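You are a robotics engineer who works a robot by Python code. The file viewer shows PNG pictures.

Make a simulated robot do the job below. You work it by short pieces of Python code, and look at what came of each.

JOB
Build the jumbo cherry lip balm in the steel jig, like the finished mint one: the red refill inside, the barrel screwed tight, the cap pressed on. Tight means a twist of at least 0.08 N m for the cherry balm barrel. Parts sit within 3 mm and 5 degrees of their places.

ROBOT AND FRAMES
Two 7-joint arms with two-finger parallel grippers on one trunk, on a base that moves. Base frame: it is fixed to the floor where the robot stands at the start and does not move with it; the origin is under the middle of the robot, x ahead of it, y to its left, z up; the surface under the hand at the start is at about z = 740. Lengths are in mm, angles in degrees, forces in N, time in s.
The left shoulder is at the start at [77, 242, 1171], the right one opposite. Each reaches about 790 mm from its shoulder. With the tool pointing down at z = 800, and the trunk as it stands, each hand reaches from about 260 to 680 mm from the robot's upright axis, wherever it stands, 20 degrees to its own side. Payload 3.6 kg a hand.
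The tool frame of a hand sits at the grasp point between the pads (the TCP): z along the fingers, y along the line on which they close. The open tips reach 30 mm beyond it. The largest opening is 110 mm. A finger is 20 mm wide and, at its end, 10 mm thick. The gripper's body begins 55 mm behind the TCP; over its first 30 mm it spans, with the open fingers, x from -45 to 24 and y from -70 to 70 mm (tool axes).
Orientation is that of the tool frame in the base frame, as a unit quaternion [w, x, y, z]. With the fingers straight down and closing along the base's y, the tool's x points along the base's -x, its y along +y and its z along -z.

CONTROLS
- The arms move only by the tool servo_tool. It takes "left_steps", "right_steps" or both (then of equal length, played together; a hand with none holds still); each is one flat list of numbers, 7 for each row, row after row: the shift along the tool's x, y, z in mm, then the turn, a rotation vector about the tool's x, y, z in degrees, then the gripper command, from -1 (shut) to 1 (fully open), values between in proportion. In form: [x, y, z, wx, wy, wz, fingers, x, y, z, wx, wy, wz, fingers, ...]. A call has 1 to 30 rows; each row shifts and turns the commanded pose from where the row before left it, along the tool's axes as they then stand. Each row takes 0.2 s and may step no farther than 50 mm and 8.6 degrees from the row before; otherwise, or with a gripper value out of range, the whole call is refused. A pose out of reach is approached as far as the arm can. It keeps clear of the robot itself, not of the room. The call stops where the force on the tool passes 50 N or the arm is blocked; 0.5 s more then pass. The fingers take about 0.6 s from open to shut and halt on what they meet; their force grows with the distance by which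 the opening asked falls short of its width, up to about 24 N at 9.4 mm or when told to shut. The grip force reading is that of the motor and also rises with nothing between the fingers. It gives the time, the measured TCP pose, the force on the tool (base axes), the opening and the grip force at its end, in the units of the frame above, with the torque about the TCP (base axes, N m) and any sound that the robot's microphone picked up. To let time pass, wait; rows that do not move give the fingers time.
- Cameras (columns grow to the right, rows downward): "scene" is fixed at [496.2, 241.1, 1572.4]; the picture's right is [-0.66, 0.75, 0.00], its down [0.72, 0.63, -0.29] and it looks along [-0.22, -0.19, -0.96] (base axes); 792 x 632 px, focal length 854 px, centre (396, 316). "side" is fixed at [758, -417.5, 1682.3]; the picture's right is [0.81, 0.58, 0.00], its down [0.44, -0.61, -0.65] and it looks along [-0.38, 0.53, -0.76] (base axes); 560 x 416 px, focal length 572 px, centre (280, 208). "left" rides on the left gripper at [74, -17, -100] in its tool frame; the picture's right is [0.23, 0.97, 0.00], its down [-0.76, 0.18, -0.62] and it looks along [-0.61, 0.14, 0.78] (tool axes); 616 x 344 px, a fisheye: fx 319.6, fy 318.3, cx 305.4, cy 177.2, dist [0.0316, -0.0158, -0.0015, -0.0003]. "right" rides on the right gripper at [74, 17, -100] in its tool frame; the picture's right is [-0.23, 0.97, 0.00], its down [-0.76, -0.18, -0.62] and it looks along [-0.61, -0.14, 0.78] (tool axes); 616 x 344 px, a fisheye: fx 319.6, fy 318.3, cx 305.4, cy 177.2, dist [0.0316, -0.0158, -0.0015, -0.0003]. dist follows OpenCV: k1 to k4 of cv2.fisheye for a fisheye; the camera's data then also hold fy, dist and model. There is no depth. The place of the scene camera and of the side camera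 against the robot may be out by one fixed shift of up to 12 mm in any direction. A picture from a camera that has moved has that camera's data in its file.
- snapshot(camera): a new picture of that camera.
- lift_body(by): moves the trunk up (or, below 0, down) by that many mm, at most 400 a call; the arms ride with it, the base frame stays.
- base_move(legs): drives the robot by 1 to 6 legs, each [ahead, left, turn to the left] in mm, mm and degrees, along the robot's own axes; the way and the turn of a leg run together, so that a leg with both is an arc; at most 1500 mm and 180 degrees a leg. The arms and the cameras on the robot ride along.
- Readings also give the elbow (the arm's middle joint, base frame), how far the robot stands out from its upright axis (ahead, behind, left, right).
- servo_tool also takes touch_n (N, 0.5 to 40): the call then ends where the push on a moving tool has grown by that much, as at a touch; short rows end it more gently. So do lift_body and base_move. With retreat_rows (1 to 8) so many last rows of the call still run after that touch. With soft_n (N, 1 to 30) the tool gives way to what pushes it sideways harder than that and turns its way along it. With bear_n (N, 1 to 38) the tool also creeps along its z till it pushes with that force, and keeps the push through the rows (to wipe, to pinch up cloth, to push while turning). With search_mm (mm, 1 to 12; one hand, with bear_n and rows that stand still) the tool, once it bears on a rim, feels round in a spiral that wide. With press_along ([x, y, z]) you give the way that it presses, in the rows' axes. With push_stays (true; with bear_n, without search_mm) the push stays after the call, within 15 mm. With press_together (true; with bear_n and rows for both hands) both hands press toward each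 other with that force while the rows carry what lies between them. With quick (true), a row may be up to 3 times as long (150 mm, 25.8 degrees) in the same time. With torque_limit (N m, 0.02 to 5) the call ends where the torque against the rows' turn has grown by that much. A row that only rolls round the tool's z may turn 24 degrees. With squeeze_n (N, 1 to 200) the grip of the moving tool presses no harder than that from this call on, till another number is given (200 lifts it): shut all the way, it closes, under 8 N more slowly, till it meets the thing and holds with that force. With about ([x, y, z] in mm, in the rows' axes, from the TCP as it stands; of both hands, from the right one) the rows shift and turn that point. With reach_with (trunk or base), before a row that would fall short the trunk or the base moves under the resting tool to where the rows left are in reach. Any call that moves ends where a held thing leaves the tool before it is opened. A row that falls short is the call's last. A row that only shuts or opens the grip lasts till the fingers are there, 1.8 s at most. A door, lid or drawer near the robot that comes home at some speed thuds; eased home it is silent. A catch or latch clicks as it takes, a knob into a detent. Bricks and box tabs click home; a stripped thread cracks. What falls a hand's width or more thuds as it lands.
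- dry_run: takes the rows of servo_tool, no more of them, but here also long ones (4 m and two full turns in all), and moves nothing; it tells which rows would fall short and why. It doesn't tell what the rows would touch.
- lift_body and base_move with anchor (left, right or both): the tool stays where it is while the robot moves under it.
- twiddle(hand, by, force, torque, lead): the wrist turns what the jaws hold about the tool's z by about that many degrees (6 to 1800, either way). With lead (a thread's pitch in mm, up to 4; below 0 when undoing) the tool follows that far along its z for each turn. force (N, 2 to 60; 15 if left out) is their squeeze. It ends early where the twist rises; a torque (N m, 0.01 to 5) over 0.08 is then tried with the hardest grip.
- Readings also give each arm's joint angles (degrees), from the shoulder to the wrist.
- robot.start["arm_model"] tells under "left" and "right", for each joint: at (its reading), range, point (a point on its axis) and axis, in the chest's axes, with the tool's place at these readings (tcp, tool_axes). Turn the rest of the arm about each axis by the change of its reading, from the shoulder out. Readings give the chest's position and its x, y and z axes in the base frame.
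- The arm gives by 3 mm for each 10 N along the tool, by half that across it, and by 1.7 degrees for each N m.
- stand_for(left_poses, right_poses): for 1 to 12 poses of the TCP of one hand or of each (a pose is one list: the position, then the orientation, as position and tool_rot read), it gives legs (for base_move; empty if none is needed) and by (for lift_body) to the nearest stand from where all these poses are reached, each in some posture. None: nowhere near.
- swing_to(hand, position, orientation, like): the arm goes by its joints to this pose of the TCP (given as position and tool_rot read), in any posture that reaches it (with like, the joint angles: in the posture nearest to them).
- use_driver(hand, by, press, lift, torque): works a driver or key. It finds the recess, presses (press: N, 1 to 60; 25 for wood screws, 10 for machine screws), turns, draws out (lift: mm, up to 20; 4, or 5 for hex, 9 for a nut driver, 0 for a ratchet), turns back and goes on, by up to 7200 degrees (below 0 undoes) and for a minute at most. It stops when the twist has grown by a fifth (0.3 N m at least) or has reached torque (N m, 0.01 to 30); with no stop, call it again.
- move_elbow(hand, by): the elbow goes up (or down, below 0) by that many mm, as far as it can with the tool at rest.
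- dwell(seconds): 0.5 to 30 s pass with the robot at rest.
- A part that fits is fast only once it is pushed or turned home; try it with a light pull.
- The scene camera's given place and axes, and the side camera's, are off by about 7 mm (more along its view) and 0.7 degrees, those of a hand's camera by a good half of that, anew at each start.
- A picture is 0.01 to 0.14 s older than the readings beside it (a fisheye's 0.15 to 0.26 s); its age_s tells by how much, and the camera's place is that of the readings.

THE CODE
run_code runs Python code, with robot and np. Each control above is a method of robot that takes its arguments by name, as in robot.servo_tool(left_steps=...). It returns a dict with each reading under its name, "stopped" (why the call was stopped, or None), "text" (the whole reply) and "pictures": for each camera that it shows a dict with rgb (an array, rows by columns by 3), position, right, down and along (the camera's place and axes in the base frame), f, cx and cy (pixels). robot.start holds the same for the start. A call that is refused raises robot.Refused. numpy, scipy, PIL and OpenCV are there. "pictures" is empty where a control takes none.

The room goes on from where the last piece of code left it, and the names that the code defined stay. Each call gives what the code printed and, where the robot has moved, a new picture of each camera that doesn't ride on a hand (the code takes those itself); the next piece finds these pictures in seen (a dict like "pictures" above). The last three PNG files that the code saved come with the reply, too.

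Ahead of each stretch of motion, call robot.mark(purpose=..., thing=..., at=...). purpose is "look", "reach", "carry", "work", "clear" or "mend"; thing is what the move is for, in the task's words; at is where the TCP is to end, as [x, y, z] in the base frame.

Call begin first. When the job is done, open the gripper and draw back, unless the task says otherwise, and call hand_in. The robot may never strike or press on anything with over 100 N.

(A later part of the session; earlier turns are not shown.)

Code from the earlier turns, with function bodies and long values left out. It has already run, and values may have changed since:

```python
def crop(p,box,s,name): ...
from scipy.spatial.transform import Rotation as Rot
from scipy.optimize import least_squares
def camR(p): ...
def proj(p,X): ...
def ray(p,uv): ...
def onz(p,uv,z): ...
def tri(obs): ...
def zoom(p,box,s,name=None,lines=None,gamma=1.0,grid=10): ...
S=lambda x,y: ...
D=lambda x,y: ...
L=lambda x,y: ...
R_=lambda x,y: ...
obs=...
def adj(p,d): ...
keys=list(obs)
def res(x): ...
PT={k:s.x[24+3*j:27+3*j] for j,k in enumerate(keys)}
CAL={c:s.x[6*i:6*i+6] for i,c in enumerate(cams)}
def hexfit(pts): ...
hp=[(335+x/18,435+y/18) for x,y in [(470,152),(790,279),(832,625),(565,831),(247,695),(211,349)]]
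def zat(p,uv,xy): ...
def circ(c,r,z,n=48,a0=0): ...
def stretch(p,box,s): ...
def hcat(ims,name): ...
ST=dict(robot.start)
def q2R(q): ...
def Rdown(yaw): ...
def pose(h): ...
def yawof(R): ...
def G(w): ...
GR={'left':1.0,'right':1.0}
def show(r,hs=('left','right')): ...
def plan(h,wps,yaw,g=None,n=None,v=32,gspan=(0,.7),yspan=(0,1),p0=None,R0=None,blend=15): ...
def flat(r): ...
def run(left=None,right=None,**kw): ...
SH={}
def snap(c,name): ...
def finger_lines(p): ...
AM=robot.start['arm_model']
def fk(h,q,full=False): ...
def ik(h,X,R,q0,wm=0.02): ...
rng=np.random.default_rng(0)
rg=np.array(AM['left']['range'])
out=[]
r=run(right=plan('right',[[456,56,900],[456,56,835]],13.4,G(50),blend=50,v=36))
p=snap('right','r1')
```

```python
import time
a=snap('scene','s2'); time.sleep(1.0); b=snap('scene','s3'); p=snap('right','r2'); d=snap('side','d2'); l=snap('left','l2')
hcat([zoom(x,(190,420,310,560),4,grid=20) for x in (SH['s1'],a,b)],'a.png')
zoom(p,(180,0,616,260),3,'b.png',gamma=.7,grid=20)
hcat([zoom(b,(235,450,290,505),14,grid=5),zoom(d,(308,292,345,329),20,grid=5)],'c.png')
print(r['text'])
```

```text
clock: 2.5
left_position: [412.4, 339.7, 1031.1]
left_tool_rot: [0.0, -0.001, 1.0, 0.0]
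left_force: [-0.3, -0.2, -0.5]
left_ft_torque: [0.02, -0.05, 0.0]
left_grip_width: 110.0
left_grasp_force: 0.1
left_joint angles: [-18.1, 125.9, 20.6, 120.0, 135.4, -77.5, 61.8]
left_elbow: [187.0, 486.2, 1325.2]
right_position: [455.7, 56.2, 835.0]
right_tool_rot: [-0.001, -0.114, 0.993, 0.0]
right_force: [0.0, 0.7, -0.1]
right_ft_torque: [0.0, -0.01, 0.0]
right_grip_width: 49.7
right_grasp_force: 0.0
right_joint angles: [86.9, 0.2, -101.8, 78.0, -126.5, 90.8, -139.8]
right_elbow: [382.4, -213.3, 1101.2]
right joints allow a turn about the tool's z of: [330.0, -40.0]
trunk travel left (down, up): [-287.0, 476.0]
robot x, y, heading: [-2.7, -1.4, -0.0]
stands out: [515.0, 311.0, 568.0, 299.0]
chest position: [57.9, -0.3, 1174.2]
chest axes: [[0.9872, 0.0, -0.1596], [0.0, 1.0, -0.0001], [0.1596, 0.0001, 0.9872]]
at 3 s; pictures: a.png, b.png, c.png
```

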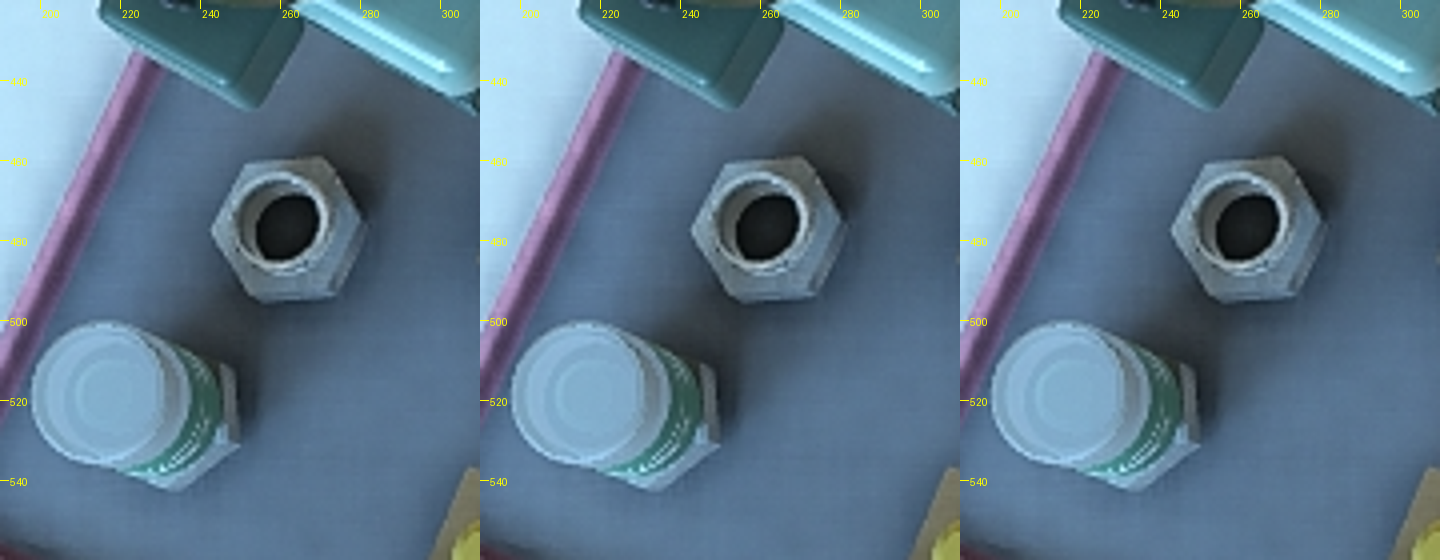

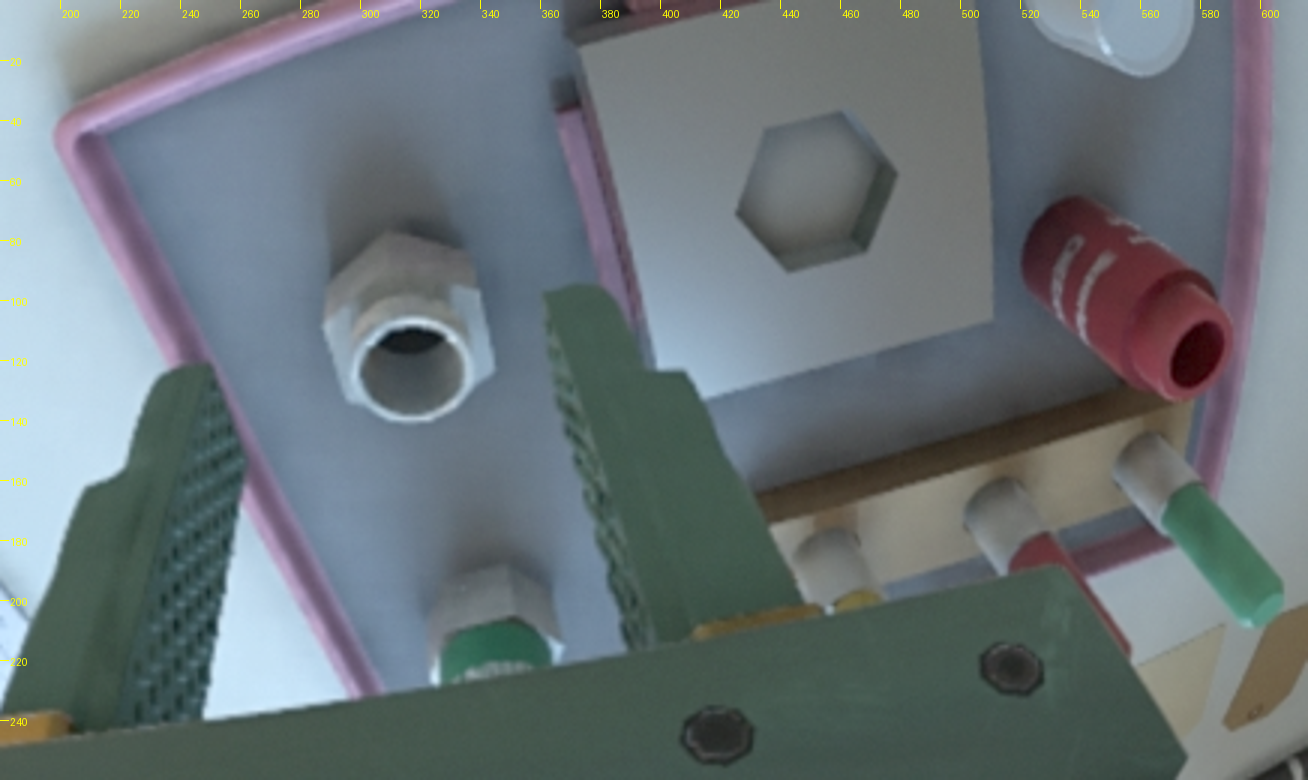

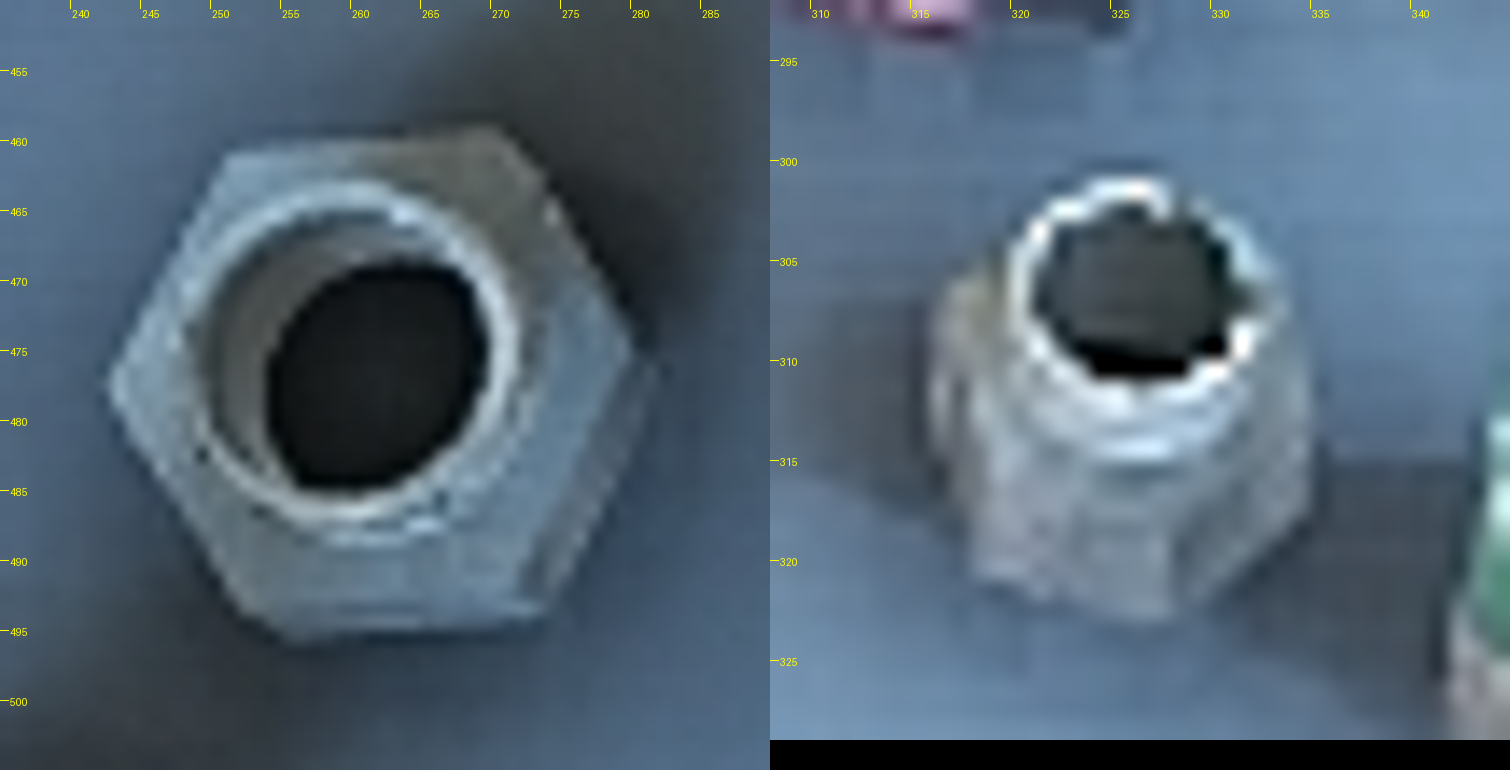

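```python
print(p['age_s'],b['age_s'],d['age_s'])
r=robot.dwell(seconds=0.5); show(r)
b=snap('scene','s4'); p=snap('right','r3'); d=snap('side','d3'); l=snap('left','l3')
Ls=[circ(PT['basetop'],11.5,779.4),circ(PT['hex'],18,765.7,6,-10.4),np.array([PT['jig'+k] for k in 'ABCDA']),circ(PT['barreltop'],8,800.5)]
zoom(p,(180,0,616,260),3,'b.png',Ls,gamma=.7,grid=20)
hcat([zoom(b,(235,450,290,505),14,grid=5),zoom(d,(308,292,345,329),20,grid=5)],'c.png')
zoom(l,(40,0,290,150),5,'a.png',gamma=.8)
for k in ('right0','r1','r3','left0','l2','l3'):
    p=SH[k];print(k,p['tcp'],p['position'],p['R'].inv().apply(p['position']-p['tcp']))
```

```text
0.199 0.043 0.018
t 3.2 stopped None {'left_mean force': [-0.08, -0.15, -0.04], 'right_mean force': [0.13, -0.06, 0.38]}
left [ 412.4  339.8 1031. ] yaw 0.1 z [0. 0.] F [0.2, -1.0, -0.2] T [0.0, -0.02, -0.01] w 110.0 0.1 q [-18.1, 125.9, 20.6, 120.0, 135.4, -77.5, 61.8]
right [455.6  56.6 834.8] yaw 13.1 z [-0.13  0.1 ] F [0.1, 0.2, -0.3] T [-0.01, 0.01, -0.01] w 49.7 0.0 q [86.9, 0.1, -101.8, 78.0, -126.6, 90.8, -139.8]
right0 [ 410.5  -26.4 1048.4] [ 337.1   -8.1 1148.4] [  73.4   18.3 -100. ]
r1 [455.7  56.2 835. ] [379.9  57.4 933.4] [ 73.75  18.37 -98.25]
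r3 [455.6  56.6 834.8] [379.8  57.4 933.5] [ 73.82  18.18 -98.53]
left0 [ 412.5  340.  1031. ] [ 338.3  321.  1130. ] [ 74.24 -18.85 -99.  ]
l2 [ 412.4  339.7 1031.1] [ 338.2  320.8 1130. ] [ 74.24 -18.75 -98.9 ]
l3 [ 412.4  339.8 1031. ] [ 338.2  320.8 1130. ] [ 74.24 -18.85 -99.  ]
at 3 s; pictures: scene, side, b.png, c.png, a.png
```

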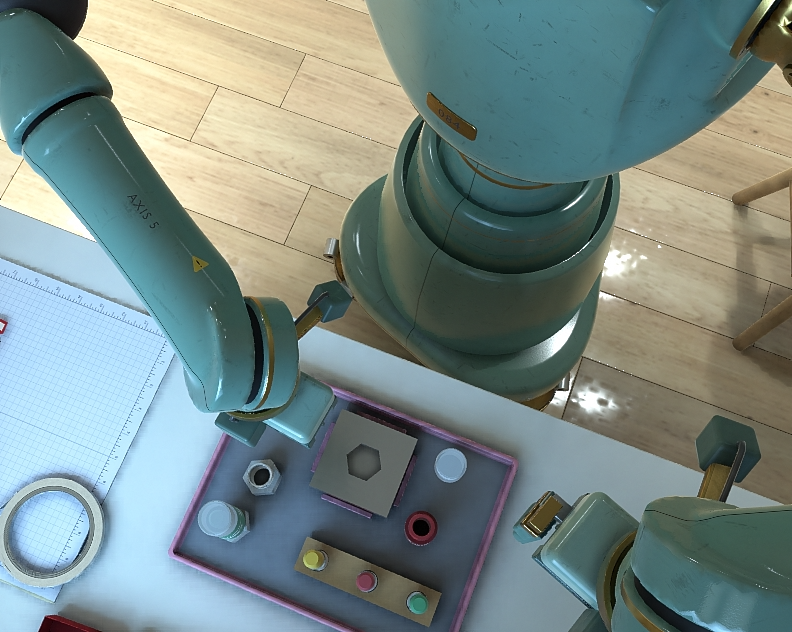

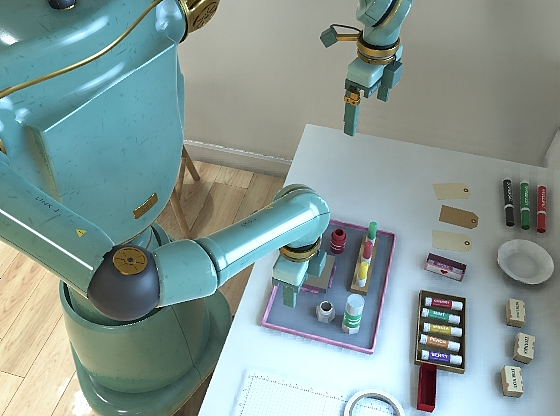

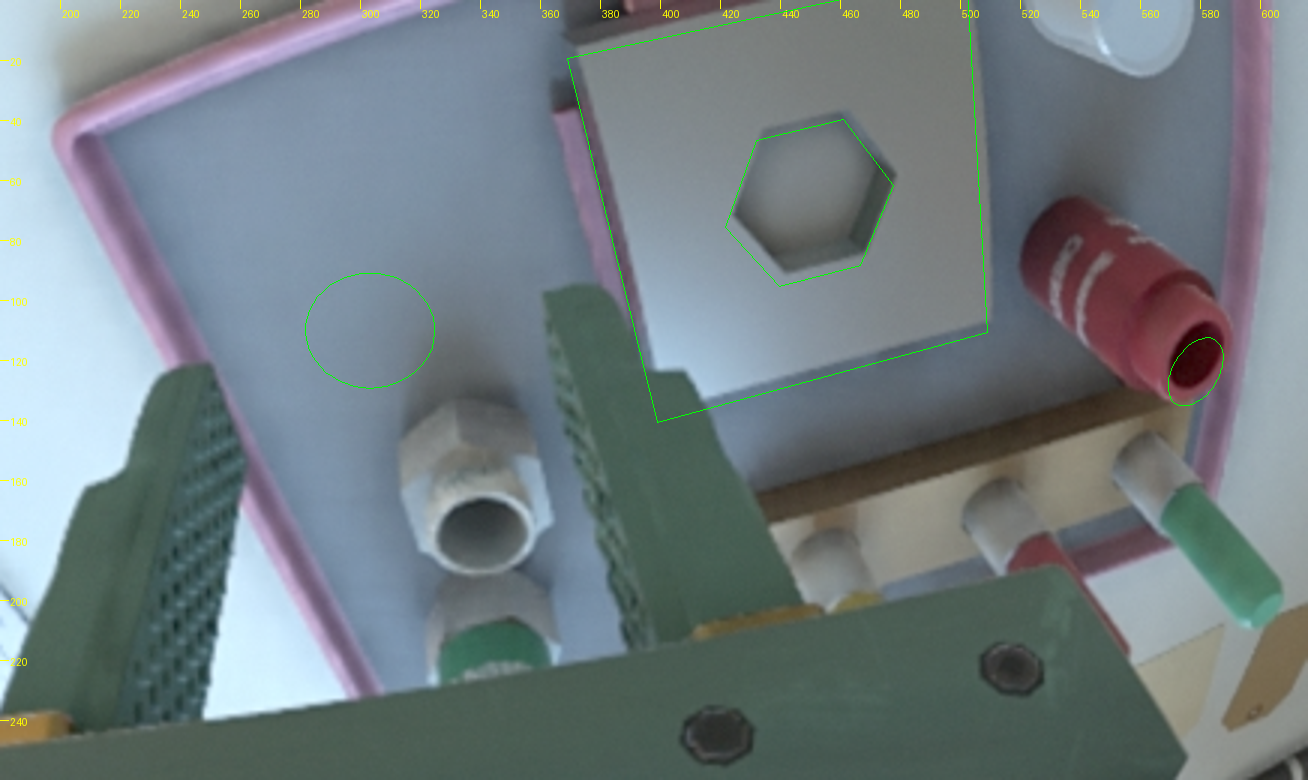

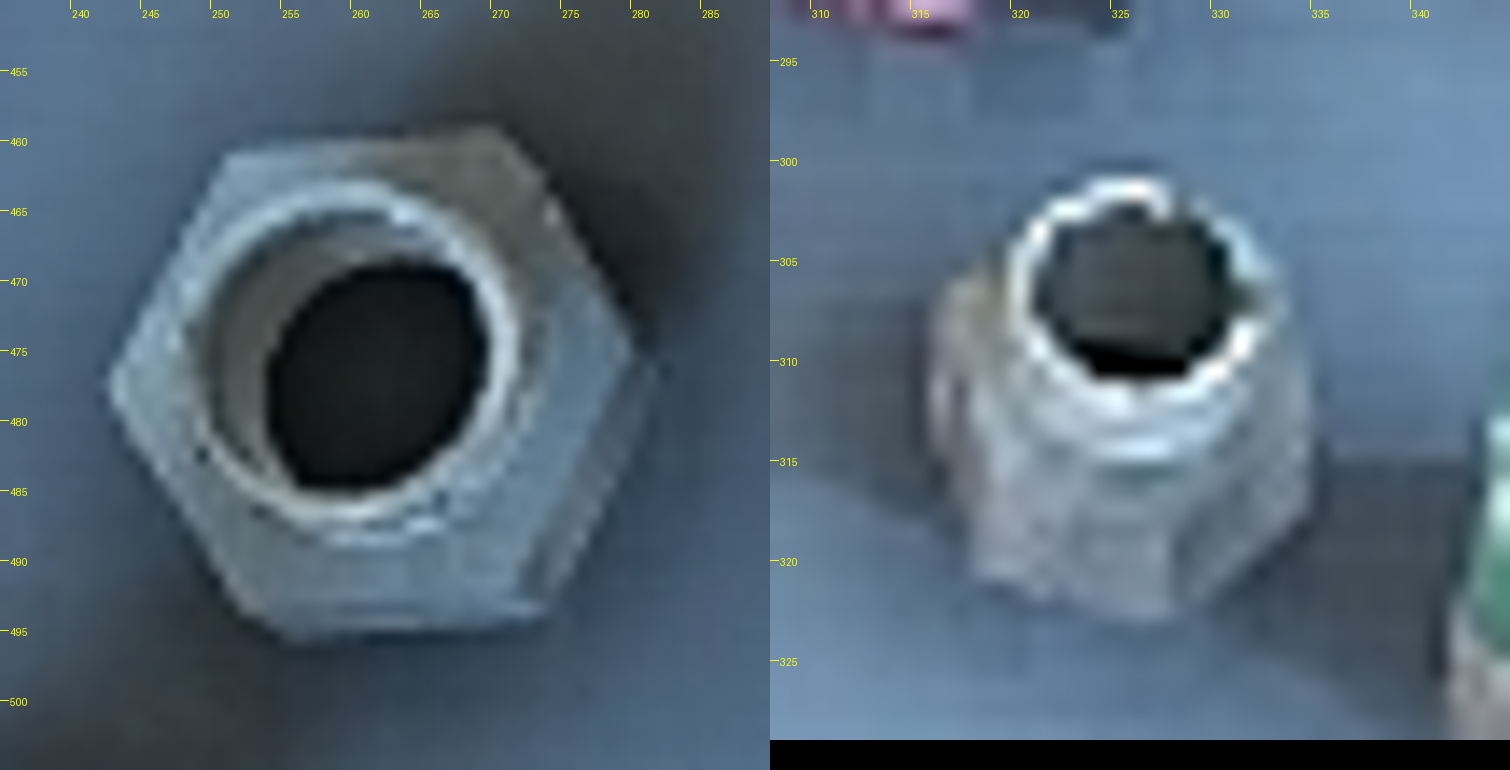

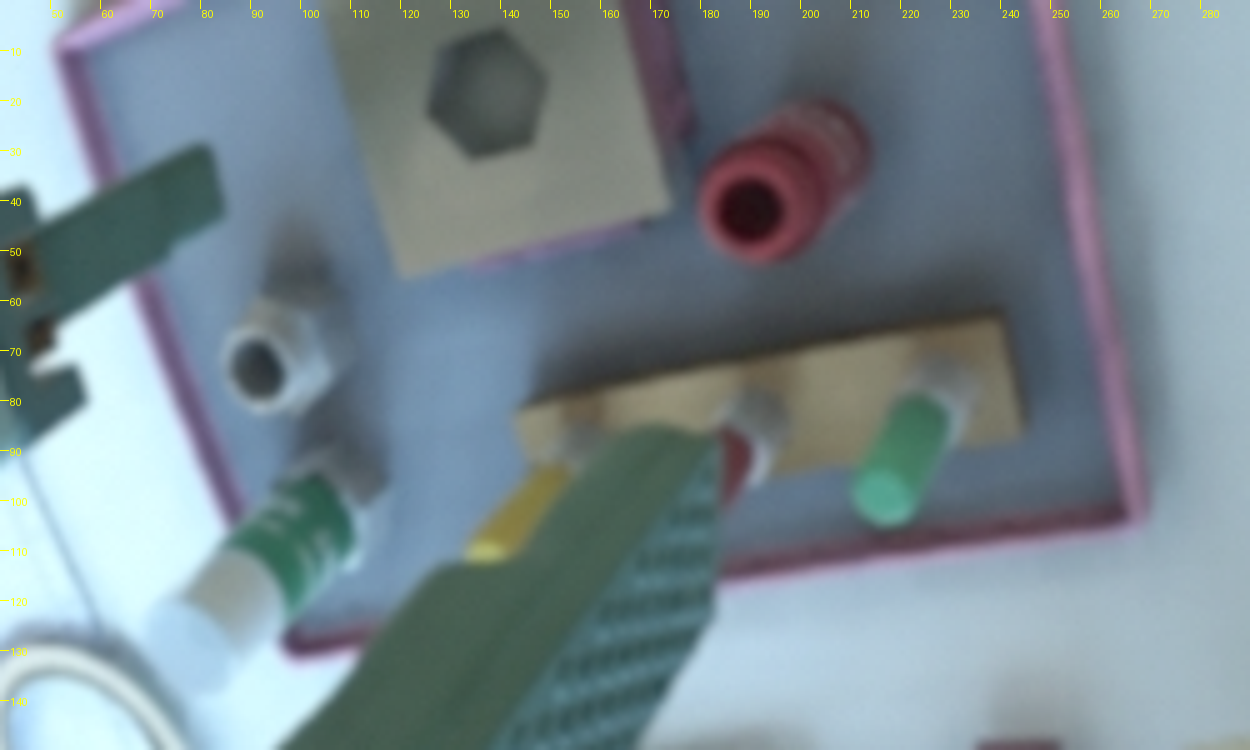

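```python
p=SH['r3']
hcat([zoom(p,(305,125,375,200),10,gamma=.7),zoom(p,(415,25,490,100),10,gamma=.7)],'a.png')
hcat([zoom(p,(220,110,275,175),8,gamma=.5),zoom(p,(350,85,400,150),8,gamma=.5),zoom(SH['right0'],(170,120,220,185),8,gamma=.5),zoom(SH['right0'],(415,75,455,140),8,gamma=.5)],'b.png')
zoom(p,(490,0,616,220),6,'c.png',gamma=.7)
```

```text
at 3 s; pictures: a.png, b.png, c.png
```

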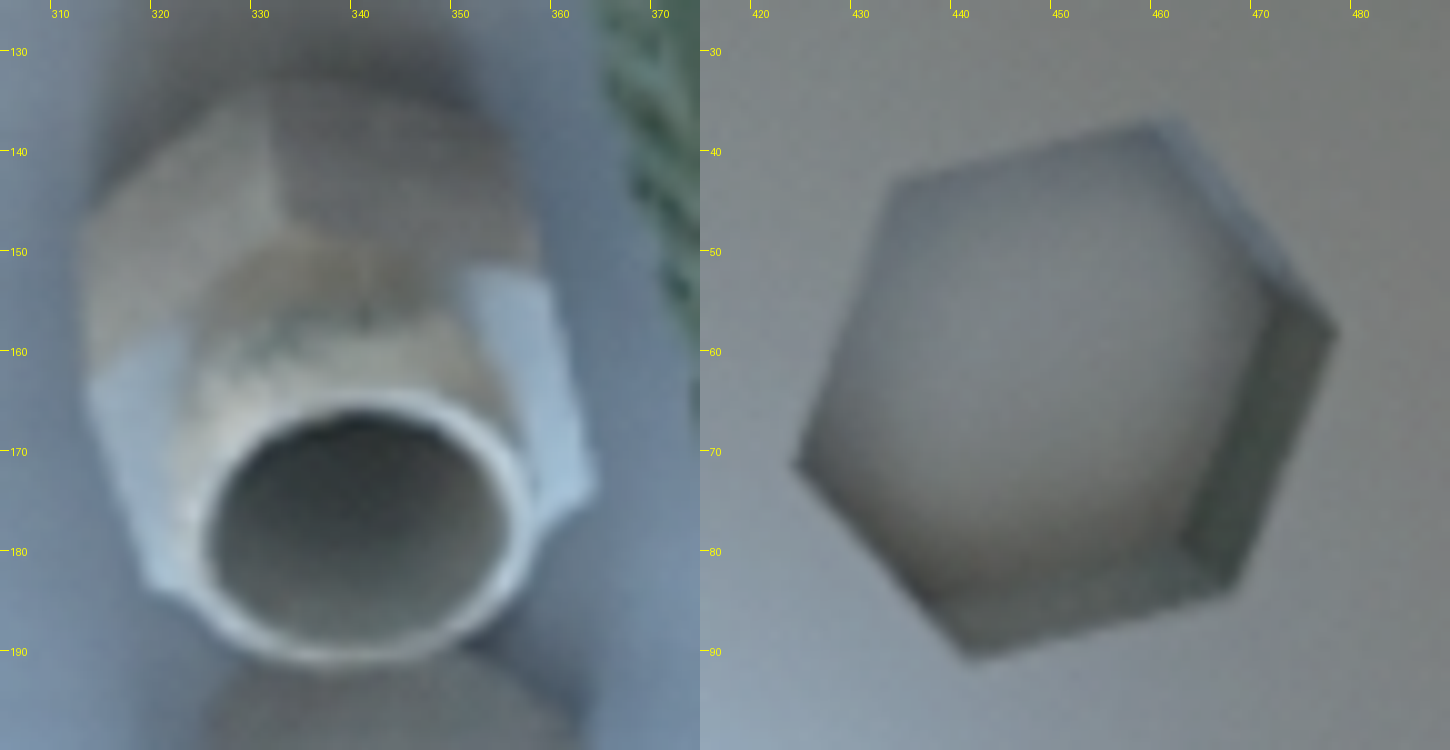

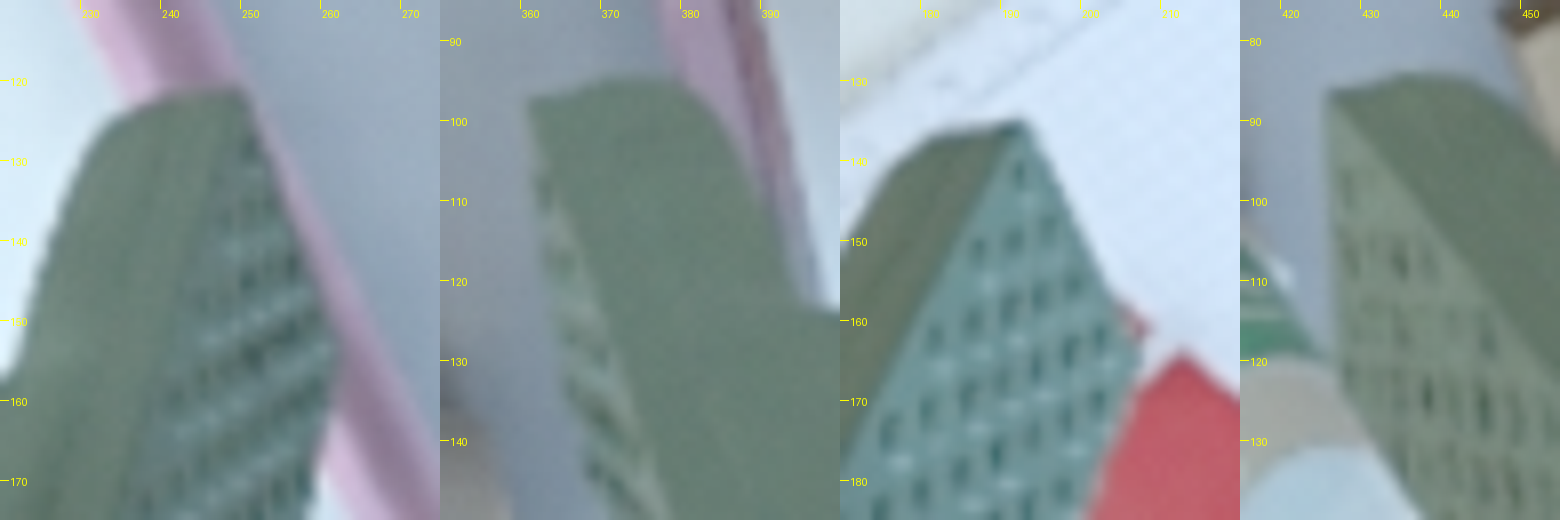

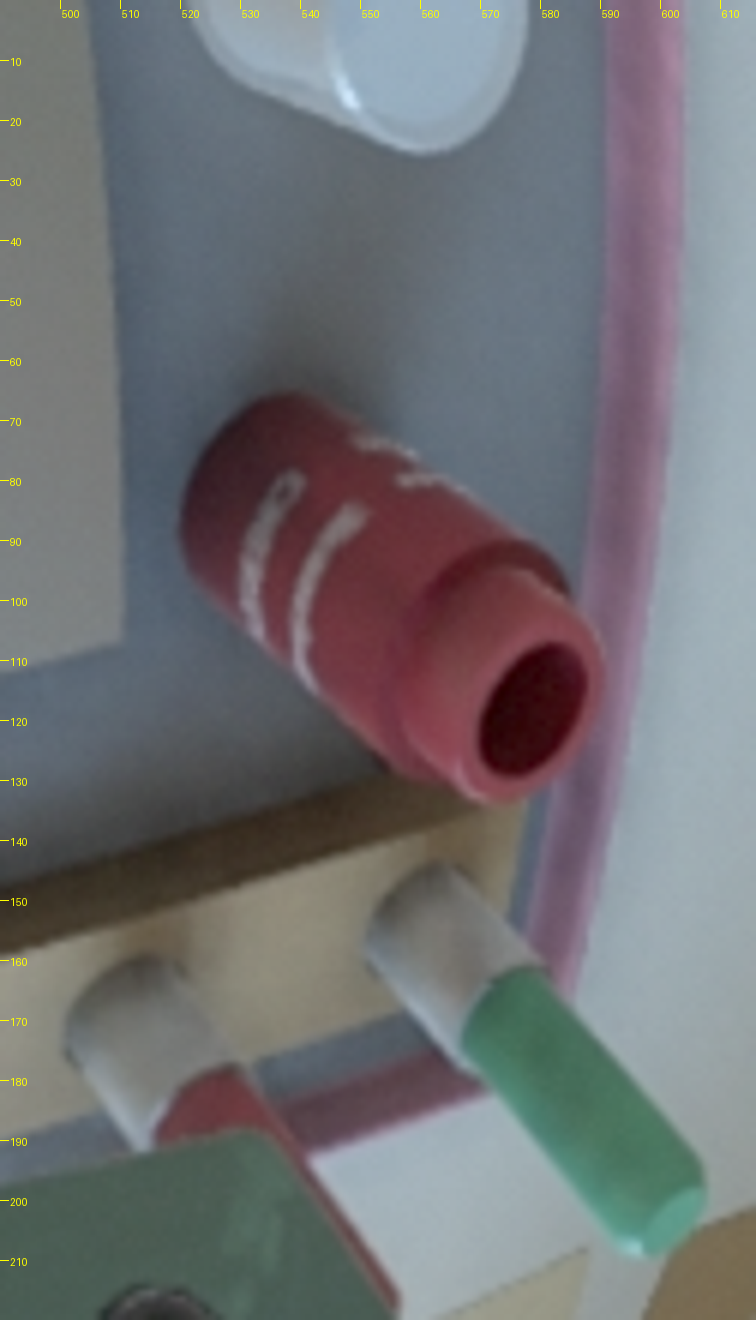

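```python
PAR={}; PRI={}; OB=[]
def par(name,v,sig=None):
    PAR[name]=np.atleast_1d(np.array(v,float))
    if sig is not None: PRI[name]=(PAR[name].copy(),np.array(sig,float))
NOM={}
for h,sg in(('left',-1),('right',1)):
    p=SH[h+'0']; M=p['R'].inv().as_matrix()@camR(p); NOM[h]=(np.array([74,17*sg,-100.]),Rot.from_matrix(M).as_matrix())
    par('cam_'+h,np.zeros(6),[2.5]*3+[.4]*3)
for c in('scene','side'): par('cam_'+c,CAL[c],[7,7,9]+[.5]*3)
def toolcam(h,T=None):
    T=T or PAR; p=dict(SH[h+'0']); p['position']=NOM[h][0]; p['right'],p['down'],p['along']=NOM[h][1].T; return adj(p,T['cam_'+h])
def camof(n,T=None,tool=False):
    T=T or PAR; p=SH[n]; c=p['cam']
    if c in('scene','side'): return adj(p,T['cam_'+c])
    q=toolcam(c,T); q['rgb']=p['rgb']
    if tool: return q
    d=T.get('d_'+n,np.zeros(6)); R=Rot.from_rotvec(np.radians(d[3:]))*p['R']
    q['position']=p['tcp']+d[:3]+R.apply(q['position']); q['right'],q['down'],q['along']=R.apply(camR(q).T)
    q['tcp'],q['R'],q['w']=p['tcp']+d[:3],R,p['w']; return q
def ob(n,fn,uv,s=.5,tool=False):
    if SH[n]['cam'] in GR and 'd_'+n not in PAR and not tool: par('d_'+n,np.zeros(6),[.7]*3+[.1]*3)
    if isinstance(fn,str): fn=(lambda k:lambda T:T[k])(fn)
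    OB.append((n,tool,fn,np.array(uv,float),s))
def solve(free=None,verbose=1.5):
    ks=[k for k in PAR if free is None or k in free]; ix=np.cumsum([0]+[len(PAR[k]) for k in ks])
    def unpack(x): return {**PAR,**{k:x[ix[i]:ix[i+1]] for i,k in enumerate(ks)}}
    def f(x,rep=False):
        T=unpack(x); C={}; r=[]
        for j,(n,tool,fn,uv,s) in enumerate(OB):
            if (n,tool) not in C: C[n,tool]=camof(n,T,tool)
            e=(proj(C[n,tool],fn(T))[0]-uv) if uv.ndim==1 else fn(T,C[n,tool],uv)
            r.append(e/s)
            if rep and np.abs(e).max()>verbose: print('  res',j,n,uv if uv.ndim==1 else '',e)
        for k in ks:
            if k in PRI: r.append((T[k]-PRI[k][0])/PRI[k][1])
        return np.concatenate(r)
    s=least_squares(f,np.concatenate([PAR[k] for k in ks]),loss='soft_l1',f_scale=2,max_nfev=15,x_scale='jac'); PAR.update(unpack(s.x)); f(s.x,True)
    sd=np.sqrt(np.diag(np.linalg.pinv(s.jac.T@s.jac))); print('cost',s.cost,len(s.fun))
    for i,k in enumerate(ks): print(k,PAR[k],'+-',sd[ix[i]:ix[i+1]])
def pol(c,r,a,z): return np.array([c[0]+r*np.cos(np.radians(a)),c[1]+r*np.sin(np.radians(a)),z])
par('jig',[432.5,140.5,765.7,19.6,56,18,10])  # x y ztop heading halfdiag pocketR depth
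JC={k:(lambda a:lambda T:pol(T['jig'],T['jig'][4],T['jig'][3]+a,T['jig'][2]))(a) for k,a in dict(jigA=-135,jigB=135,jigC=45,jigD=-45).items()}
JC['hex']=lambda T:T['jig'][:3]
pk=lambda a,d=0:(lambda T:pol(T['jig'],T['jig'][5],T['jig'][3]+a,T['jig'][2]-d*T['jig'][6]))
for g,ks in dict(zref=['ytop','rtop','gtop'],ztray=['trayA','trayB','trayC','trayD'],zrack=['rackA','rackB']).items():
    par(g,PT[ks[0]][2])
    for k in ks: par(k,PT[k][:2]); JC[k]=(lambda k,g:lambda T:np.r_[T[k],T[g]])(k,g)
obs['captop']['scene']=(425+366/14,440+337/14); obs['captop']['side']=(292+323/22,220+252/22)
for k in keys:
    if k not in JC: par(k,PT[k]); JC[k]=k
    for c,uv in obs[k].items(): ob(c+'0',JC[k],uv,1.2 if 'tray' in k else .5)
for a,u in zip([-150,150,90,30,-30,-90],hp): ob('scene0',pk(a),u)
Z=lambda x,y:(415+(x-700)/10,25+y/10)
for a,u in zip([-150,150,90,30,-30,-90],[(893,183),(1178,116),(1341,331),(1234,594),(970,665),(789,464)]): ob('r3',pk(a),Z(*u))
ob('r3',pk(30,1),Z(1181,543)); ob('r3',pk(90,1),Z(1275,290),1)
B=lambda x,y:(180+x/3,y/3)
ob('r3',JC['jigA'],B(577,46),.8); ob('r3',JC['jigC'],(490+124/6,641/6)); ob('r3','barreltop',(490+533/6,709/6)); ob('r3',JC['gtop'],(490+674/6,1221/6),.8); ob('r3',JC['trayA'],B(66,128),2)
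par('b1',[508,73,779.4,15,17.5,10,20]) # x y ztop heading R neck hexheight
bc=lambda k,a,d=0:(lambda T:pol(T[k],T['b1'][4],T[k][3]+a,T[k][2]-T['b1'][5]-d*T['b1'][6]))
bt=lambda T:T['b1'][:3]
Z=lambda x,y:(305+x/10,125+y/10)
ob('r3',bt,Z(358,527))
for a,u in [(60,(599,492)),(120,(547,273)),(180,(281,224)),(-120,(86,378)),(-60,(146,586))]: ob('r3',bc('b1',a),Z(*u))
for a,u in [(120,(507,123)),(180,(266,76)),(-120,(75,222))]: ob('r3',bc('b1',a,1),Z(*u),.8)
Z=lambda x,y:(235+x/14,450+y/14)
ob('s4',bt,Z(346,351))
for a,u in [(-120,(230,155)),(180,(495,125)),(120,(635,348)),(60,(512,583)),(0,(243,612)),(-60,(105,385))]: ob('s4',bc('b1',a),Z(*u))
ob('d3',bt,(308+(1135-770)/20,292+293/20)); ob('l3',bt,(40+258/5,367/5))
par('fing',[10,30,0],[.5,3,.7]) # half width, tip z, extra gap
ft=lambda sx,sy,w:(lambda T:np.array([sx*T['fing'][0],sy*(w/2+T['fing'][2]),T['fing'][1]]))
ob('r3',ft(1,-1,49.7),(220+243/8,110+87/8),.5,True); ob('r3',ft(-1,-1,49.7),(220+342/8,110+345/8),1,True); ob('r3',ft(1,1,49.7),(350+(525-440)/8,85+99/8),.5,True)
ob('right0',ft(1,-1,109.7),(170+(1025-840)/8,120+119/8),.5,True); ob('right0',ft(-1,-1,109.7),(170+(1144-840)/8,120+358/8),1,True); ob('right0',ft(1,1,109.7),(415+(1324-1240)/8,75+89/8),.5,True); ob('right0',ft(-1,1,109.7),(415+(1335-1240)/8,75+385/8),1,True)
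t=time.time(); solve(); print(time.time()-t)
```

```text
cost 29.02692985673709 261
cam_left [ 0.35  0.19  2.54 -0.04  0.07  0.06] +- [1.82 1.82 2.05 0.26 0.26 0.2 ]
cam_right [-1.05  2.8   1.62  0.08 -0.07  0.01] +- [0.53 1.24 1.5  0.21 0.19 0.12]
cam_scene [ -3.23 -14.03 -11.9    0.02  -0.03   0.01] +- [3.71 3.97 3.31 0.28 0.25 0.2 ]
cam_side [-2.41 -2.03  0.16 -0.05  0.28  0.07] +- [4.64 4.8  5.07 0.24 0.24 0.24]
jig [434.74 140.58 763.04  19.45  56.22  18.12   8.44] +- [0.95 0.85 2.45 0.21 0.32 0.15 0.6 ]
zref [821.18] +- [2.33]
ytop [530.4  168.98] +- [1.22 1.  ]
rtop [513.62 216.26] +- [1.2  1.14]
gtop [496.94 263.26] +- [1.18 1.29]
ztray [751.61] +- [2.85]
trayA [426.94  -6.75] +- [1.17 1.07]
trayB [335.3  249.86] +- [1.56 1.69]
trayC [525.91 318.95] +- [2.05 2.16]
trayD [618.39  60.84] +- [1.78 1.25]
zrack [757.64] +- [2.65]
rackA [521.41 146.71] +- [1.24 0.99]
rackB [475.7  275.03] +- [1.22 1.39]
d_right0 [ 0.11  0.45  0.02  0.03 -0.    0.01] +- [0.64 0.65 0.66 0.09 0.1  0.09]
d_left0 [ 0.03  0.06 -0.17  0.01  0.01 -0.01] +- [0.63 0.64 0.67 0.09 0.09 0.09]
basetop [458.5   55.84 776.7 ] +- [1.04 0.77 2.52]
barreltop [445.86 222.27 797.72] +- [1.02 1.15 2.34]
captop [381.8  204.7  772.22] +- [1.09 1.17 3.14]
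minttop [560.27  84.73 833.97] +- [1.3  0.84 2.33]
d_r3 [-0.22 -0.44  0.06 -0.04  0.01  0.01] +- [0.63 0.64 0.67 0.1  0.1  0.09]
b1 [509.5   76.86 775.69  15.87  17.96   9.8   18.98] +- [1.15 0.74 2.42 0.44 0.16 0.56 0.73]
d_l3 [ 0.08 -0.    0.04 -0.   -0.01  0.01] +- [0.64 0.65 0.67 0.09 0.1  0.1 ]
fing [ 9.57 29.03  0.74] +- [0.18 1.88 0.29]
2.9020416736602783
at 3 s; pictures: none, as the robot has not moved
```

```python
robot.mark(purpose='reach',thing='hex base of the cherry lip balm',at=[509.5,77,789])
r=run(right=plan('right',[[509.7,77.2,825],[509.7,77.2,802]],15.9,G(48),blend=25,v=20))
p=snap('right','r4'); snap('side','d4'); snap('left','l4')
def hexl(c,R,z,a): return circ(c,R,z,6,a)
b=PAR['b1']; q=camof('r4')
Ls=[circ(b,9.6,b[2]),hexl(b,b[4],b[2]-b[5],b[3]),hexl(b,b[4],b[2]-b[5]-b[6],b[3])]
hcat([zoom(q,(230,50,390,200),5,None,Ls+finger_lines(q),gamma=.7),zoom(q,(260,60,360,180),8,gamma=.7)],'a.png')
```

```text
t 5.2 stopped None {"right joints allow a turn about the tool's z of": [340.0, -10.0]}
right [510.9  76.8 801.2] yaw 16.0 z [ 0.03 -0.23] F [-0.2, -0.2, 0.0] T [-0.01, -0.01, 0.0] w 49.7 0.0 q [83.1, -10.5, -102.9, 51.1, -121.8, 86.5, -156.8]
at 5 s; pictures: scene, side, a.png
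```

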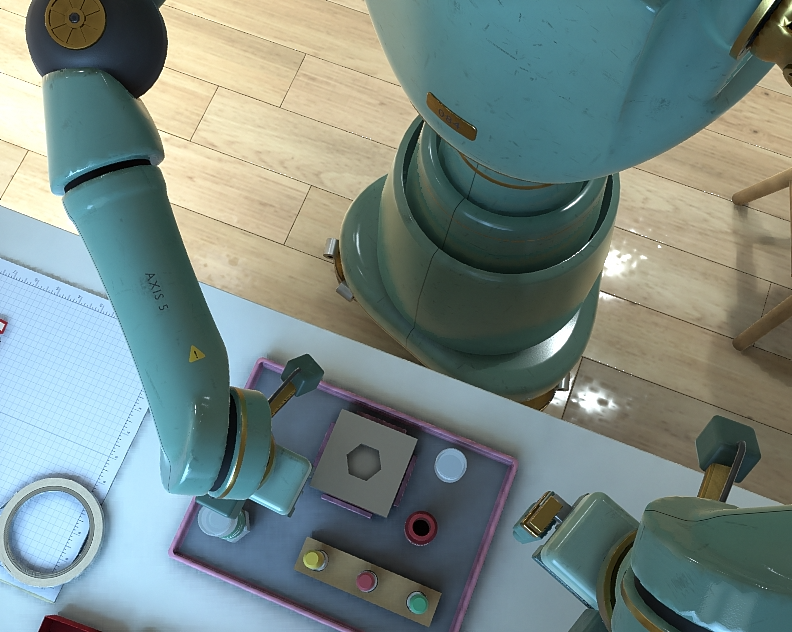

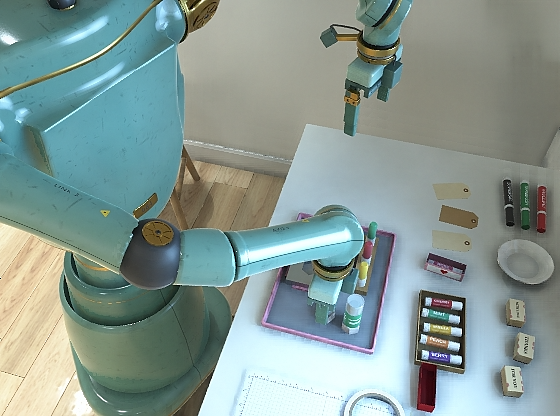

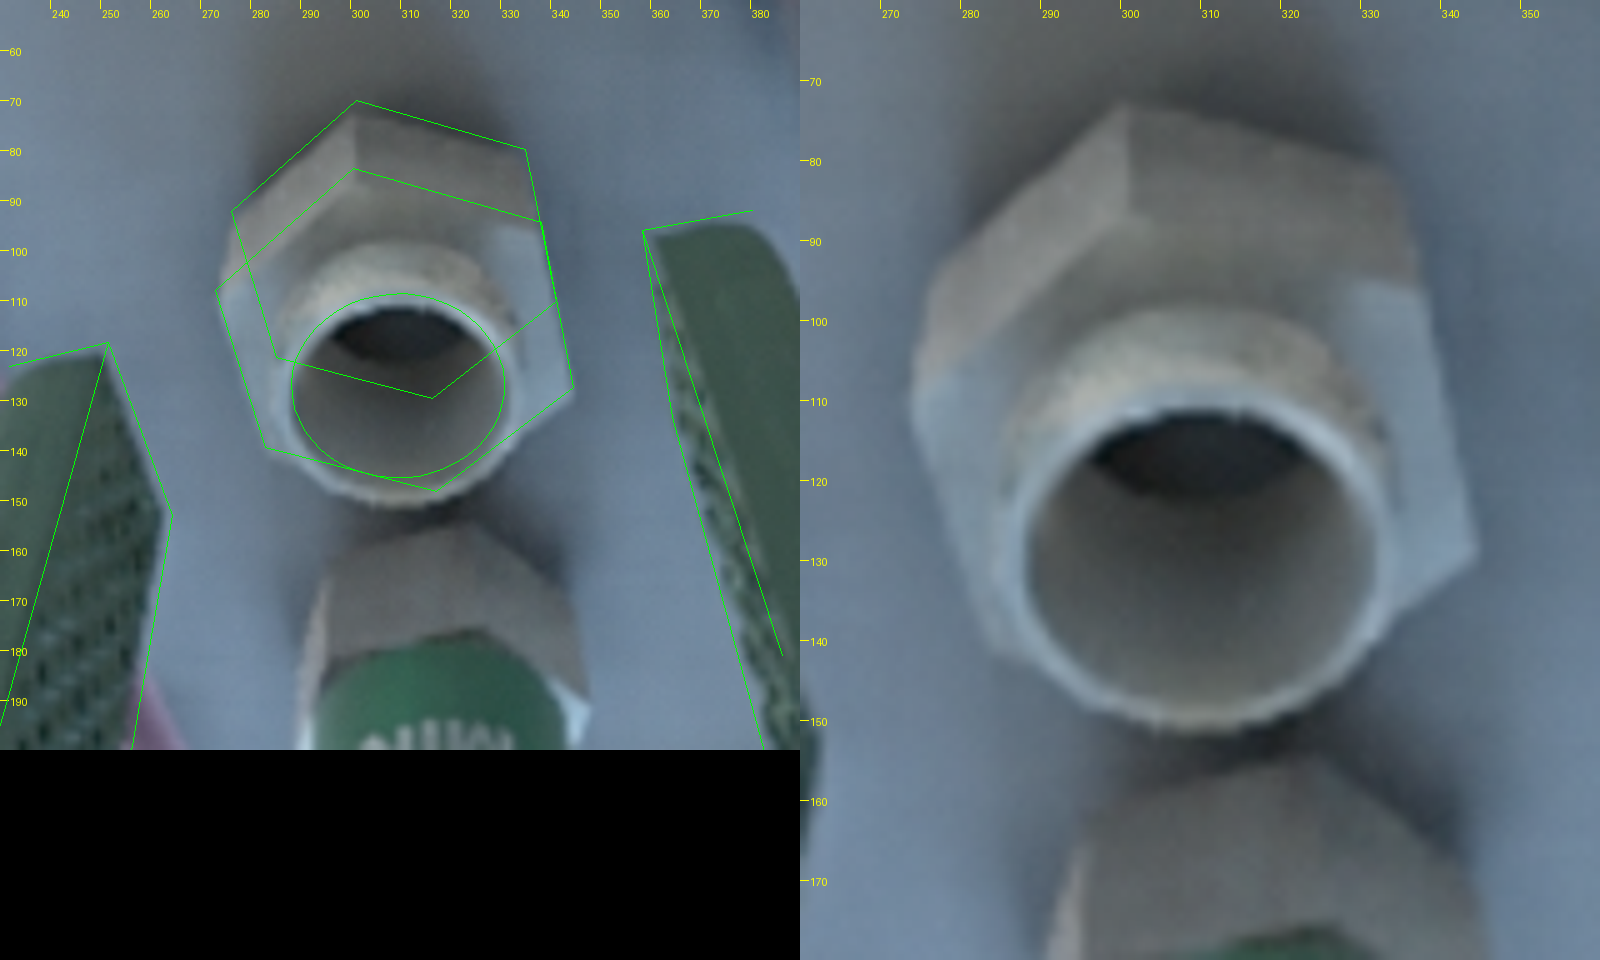

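```python
Z=lambda x,y:(260+(x-800)/8,60+y/8)
ob('r4',bt,Z(1201,558))
for a,u in [(60,(1482,555)),(120,(1422,290)),(180,(1130,216)),(-120,(907,398)),(-60,(990,652))]: ob('r4',bc('b1',a),Z(*u))
for a,u in [(120,(1395,170)),(180,(1127,99)),(-120,(930,272))]: ob('r4',bc('b1',a,1),Z(*u),.8)
import io,contextlib
def qsolve(showk,**kw):
    f=io.StringIO()
    with contextlib.redirect_stdout(f): solve(**kw)
    for ln in f.getvalue().splitlines():
        if ln.split()[0] in ['res','cost']+showk: print(ln)
qsolve(['b1','jig','cam_right','fing','d_r4'])
b=PAR['b1']; tz=b[2]-b[5]-7+PAR['fing'][1]; tg=np.r_[b[:2],tz]-PAR['d_r4'][:3]; print(tg)
assert np.linalg.norm(tg-[510,77,789])<3
r=run(right=plan('right',[tg],b[3],n=4),touch_n=6)
if not r['stopped']:
    r=run(right=[[0,0,0,0,0,0,-1]],squeeze_n=20)
p=snap('right','r5'); q=camof('r5')
Ls=[circ(b,9.8,b[2]),hexl(b,b[4],b[2]-b[5],b[3]),hexl(b,b[4],b[2]-b[5]-b[6],b[3])]
hcat([zoom(q,(230,50,390,200),5,None,Ls+finger_lines(q),gamma=.7),zoom(q,(260,60,360,180),8,gamma=.7)],'a.png')
```

```text
cost 34.679733870974246 285
cam_right [-1.16  2.52  1.66 -0.   -0.03  0.05] +- [0.48 1.21 1.5  0.19 0.17 0.12]
jig [435.27 140.77 762.77  19.47  56.29  18.14   8.42] +- [0.8  0.67 2.35 0.2  0.31 0.15 0.59]
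b1 [510.18  77.02 775.37  16.12  17.94   9.74  19.14] +- [0.98 0.52 2.29 0.32 0.15 0.39 0.54]
fing [ 9.58 29.13  0.74] +- [0.18 1.86 0.29]
d_r4 [-0.46 -0.04 -0.05  0.02  0.01 -0.01] +- [0.57 0.5  0.62 0.1  0.1  0.1 ]
[510.64  77.06 787.81]
t 6.4 stopped None {"right joints allow a turn about the tool's z of": [340.0, -10.0]}
right [510.1  76.5 788.6] yaw 16.6 z [0.23 0.03] F [-1.0, 0.3, -0.2] T [-0.03, -0.03, 0.03] w 49.7 0.0 q [81.6, -10.7, -103.2, 50.0, -122.1, 84.6, -157.0]
t 7.5 stopped None {'left_mean force': [0.1, 0.04, 0.15], 'right_mean force': [0.26, 0.08, 0.1], "right joints allow a turn about the tool's z of": [340.0, -10.0]}
right [510.5  76.1 788.3] yaw 16.6 z [0.23 0.03] F [0.0, 0.9, -0.1] T [0.01, -0.01, -0.01] w 30.9 18.2 q [81.5, -10.8, -103.3, 49.6, -121.9, 84.7, -157.3]
at 8 s; pictures: scene, side, a.png
```

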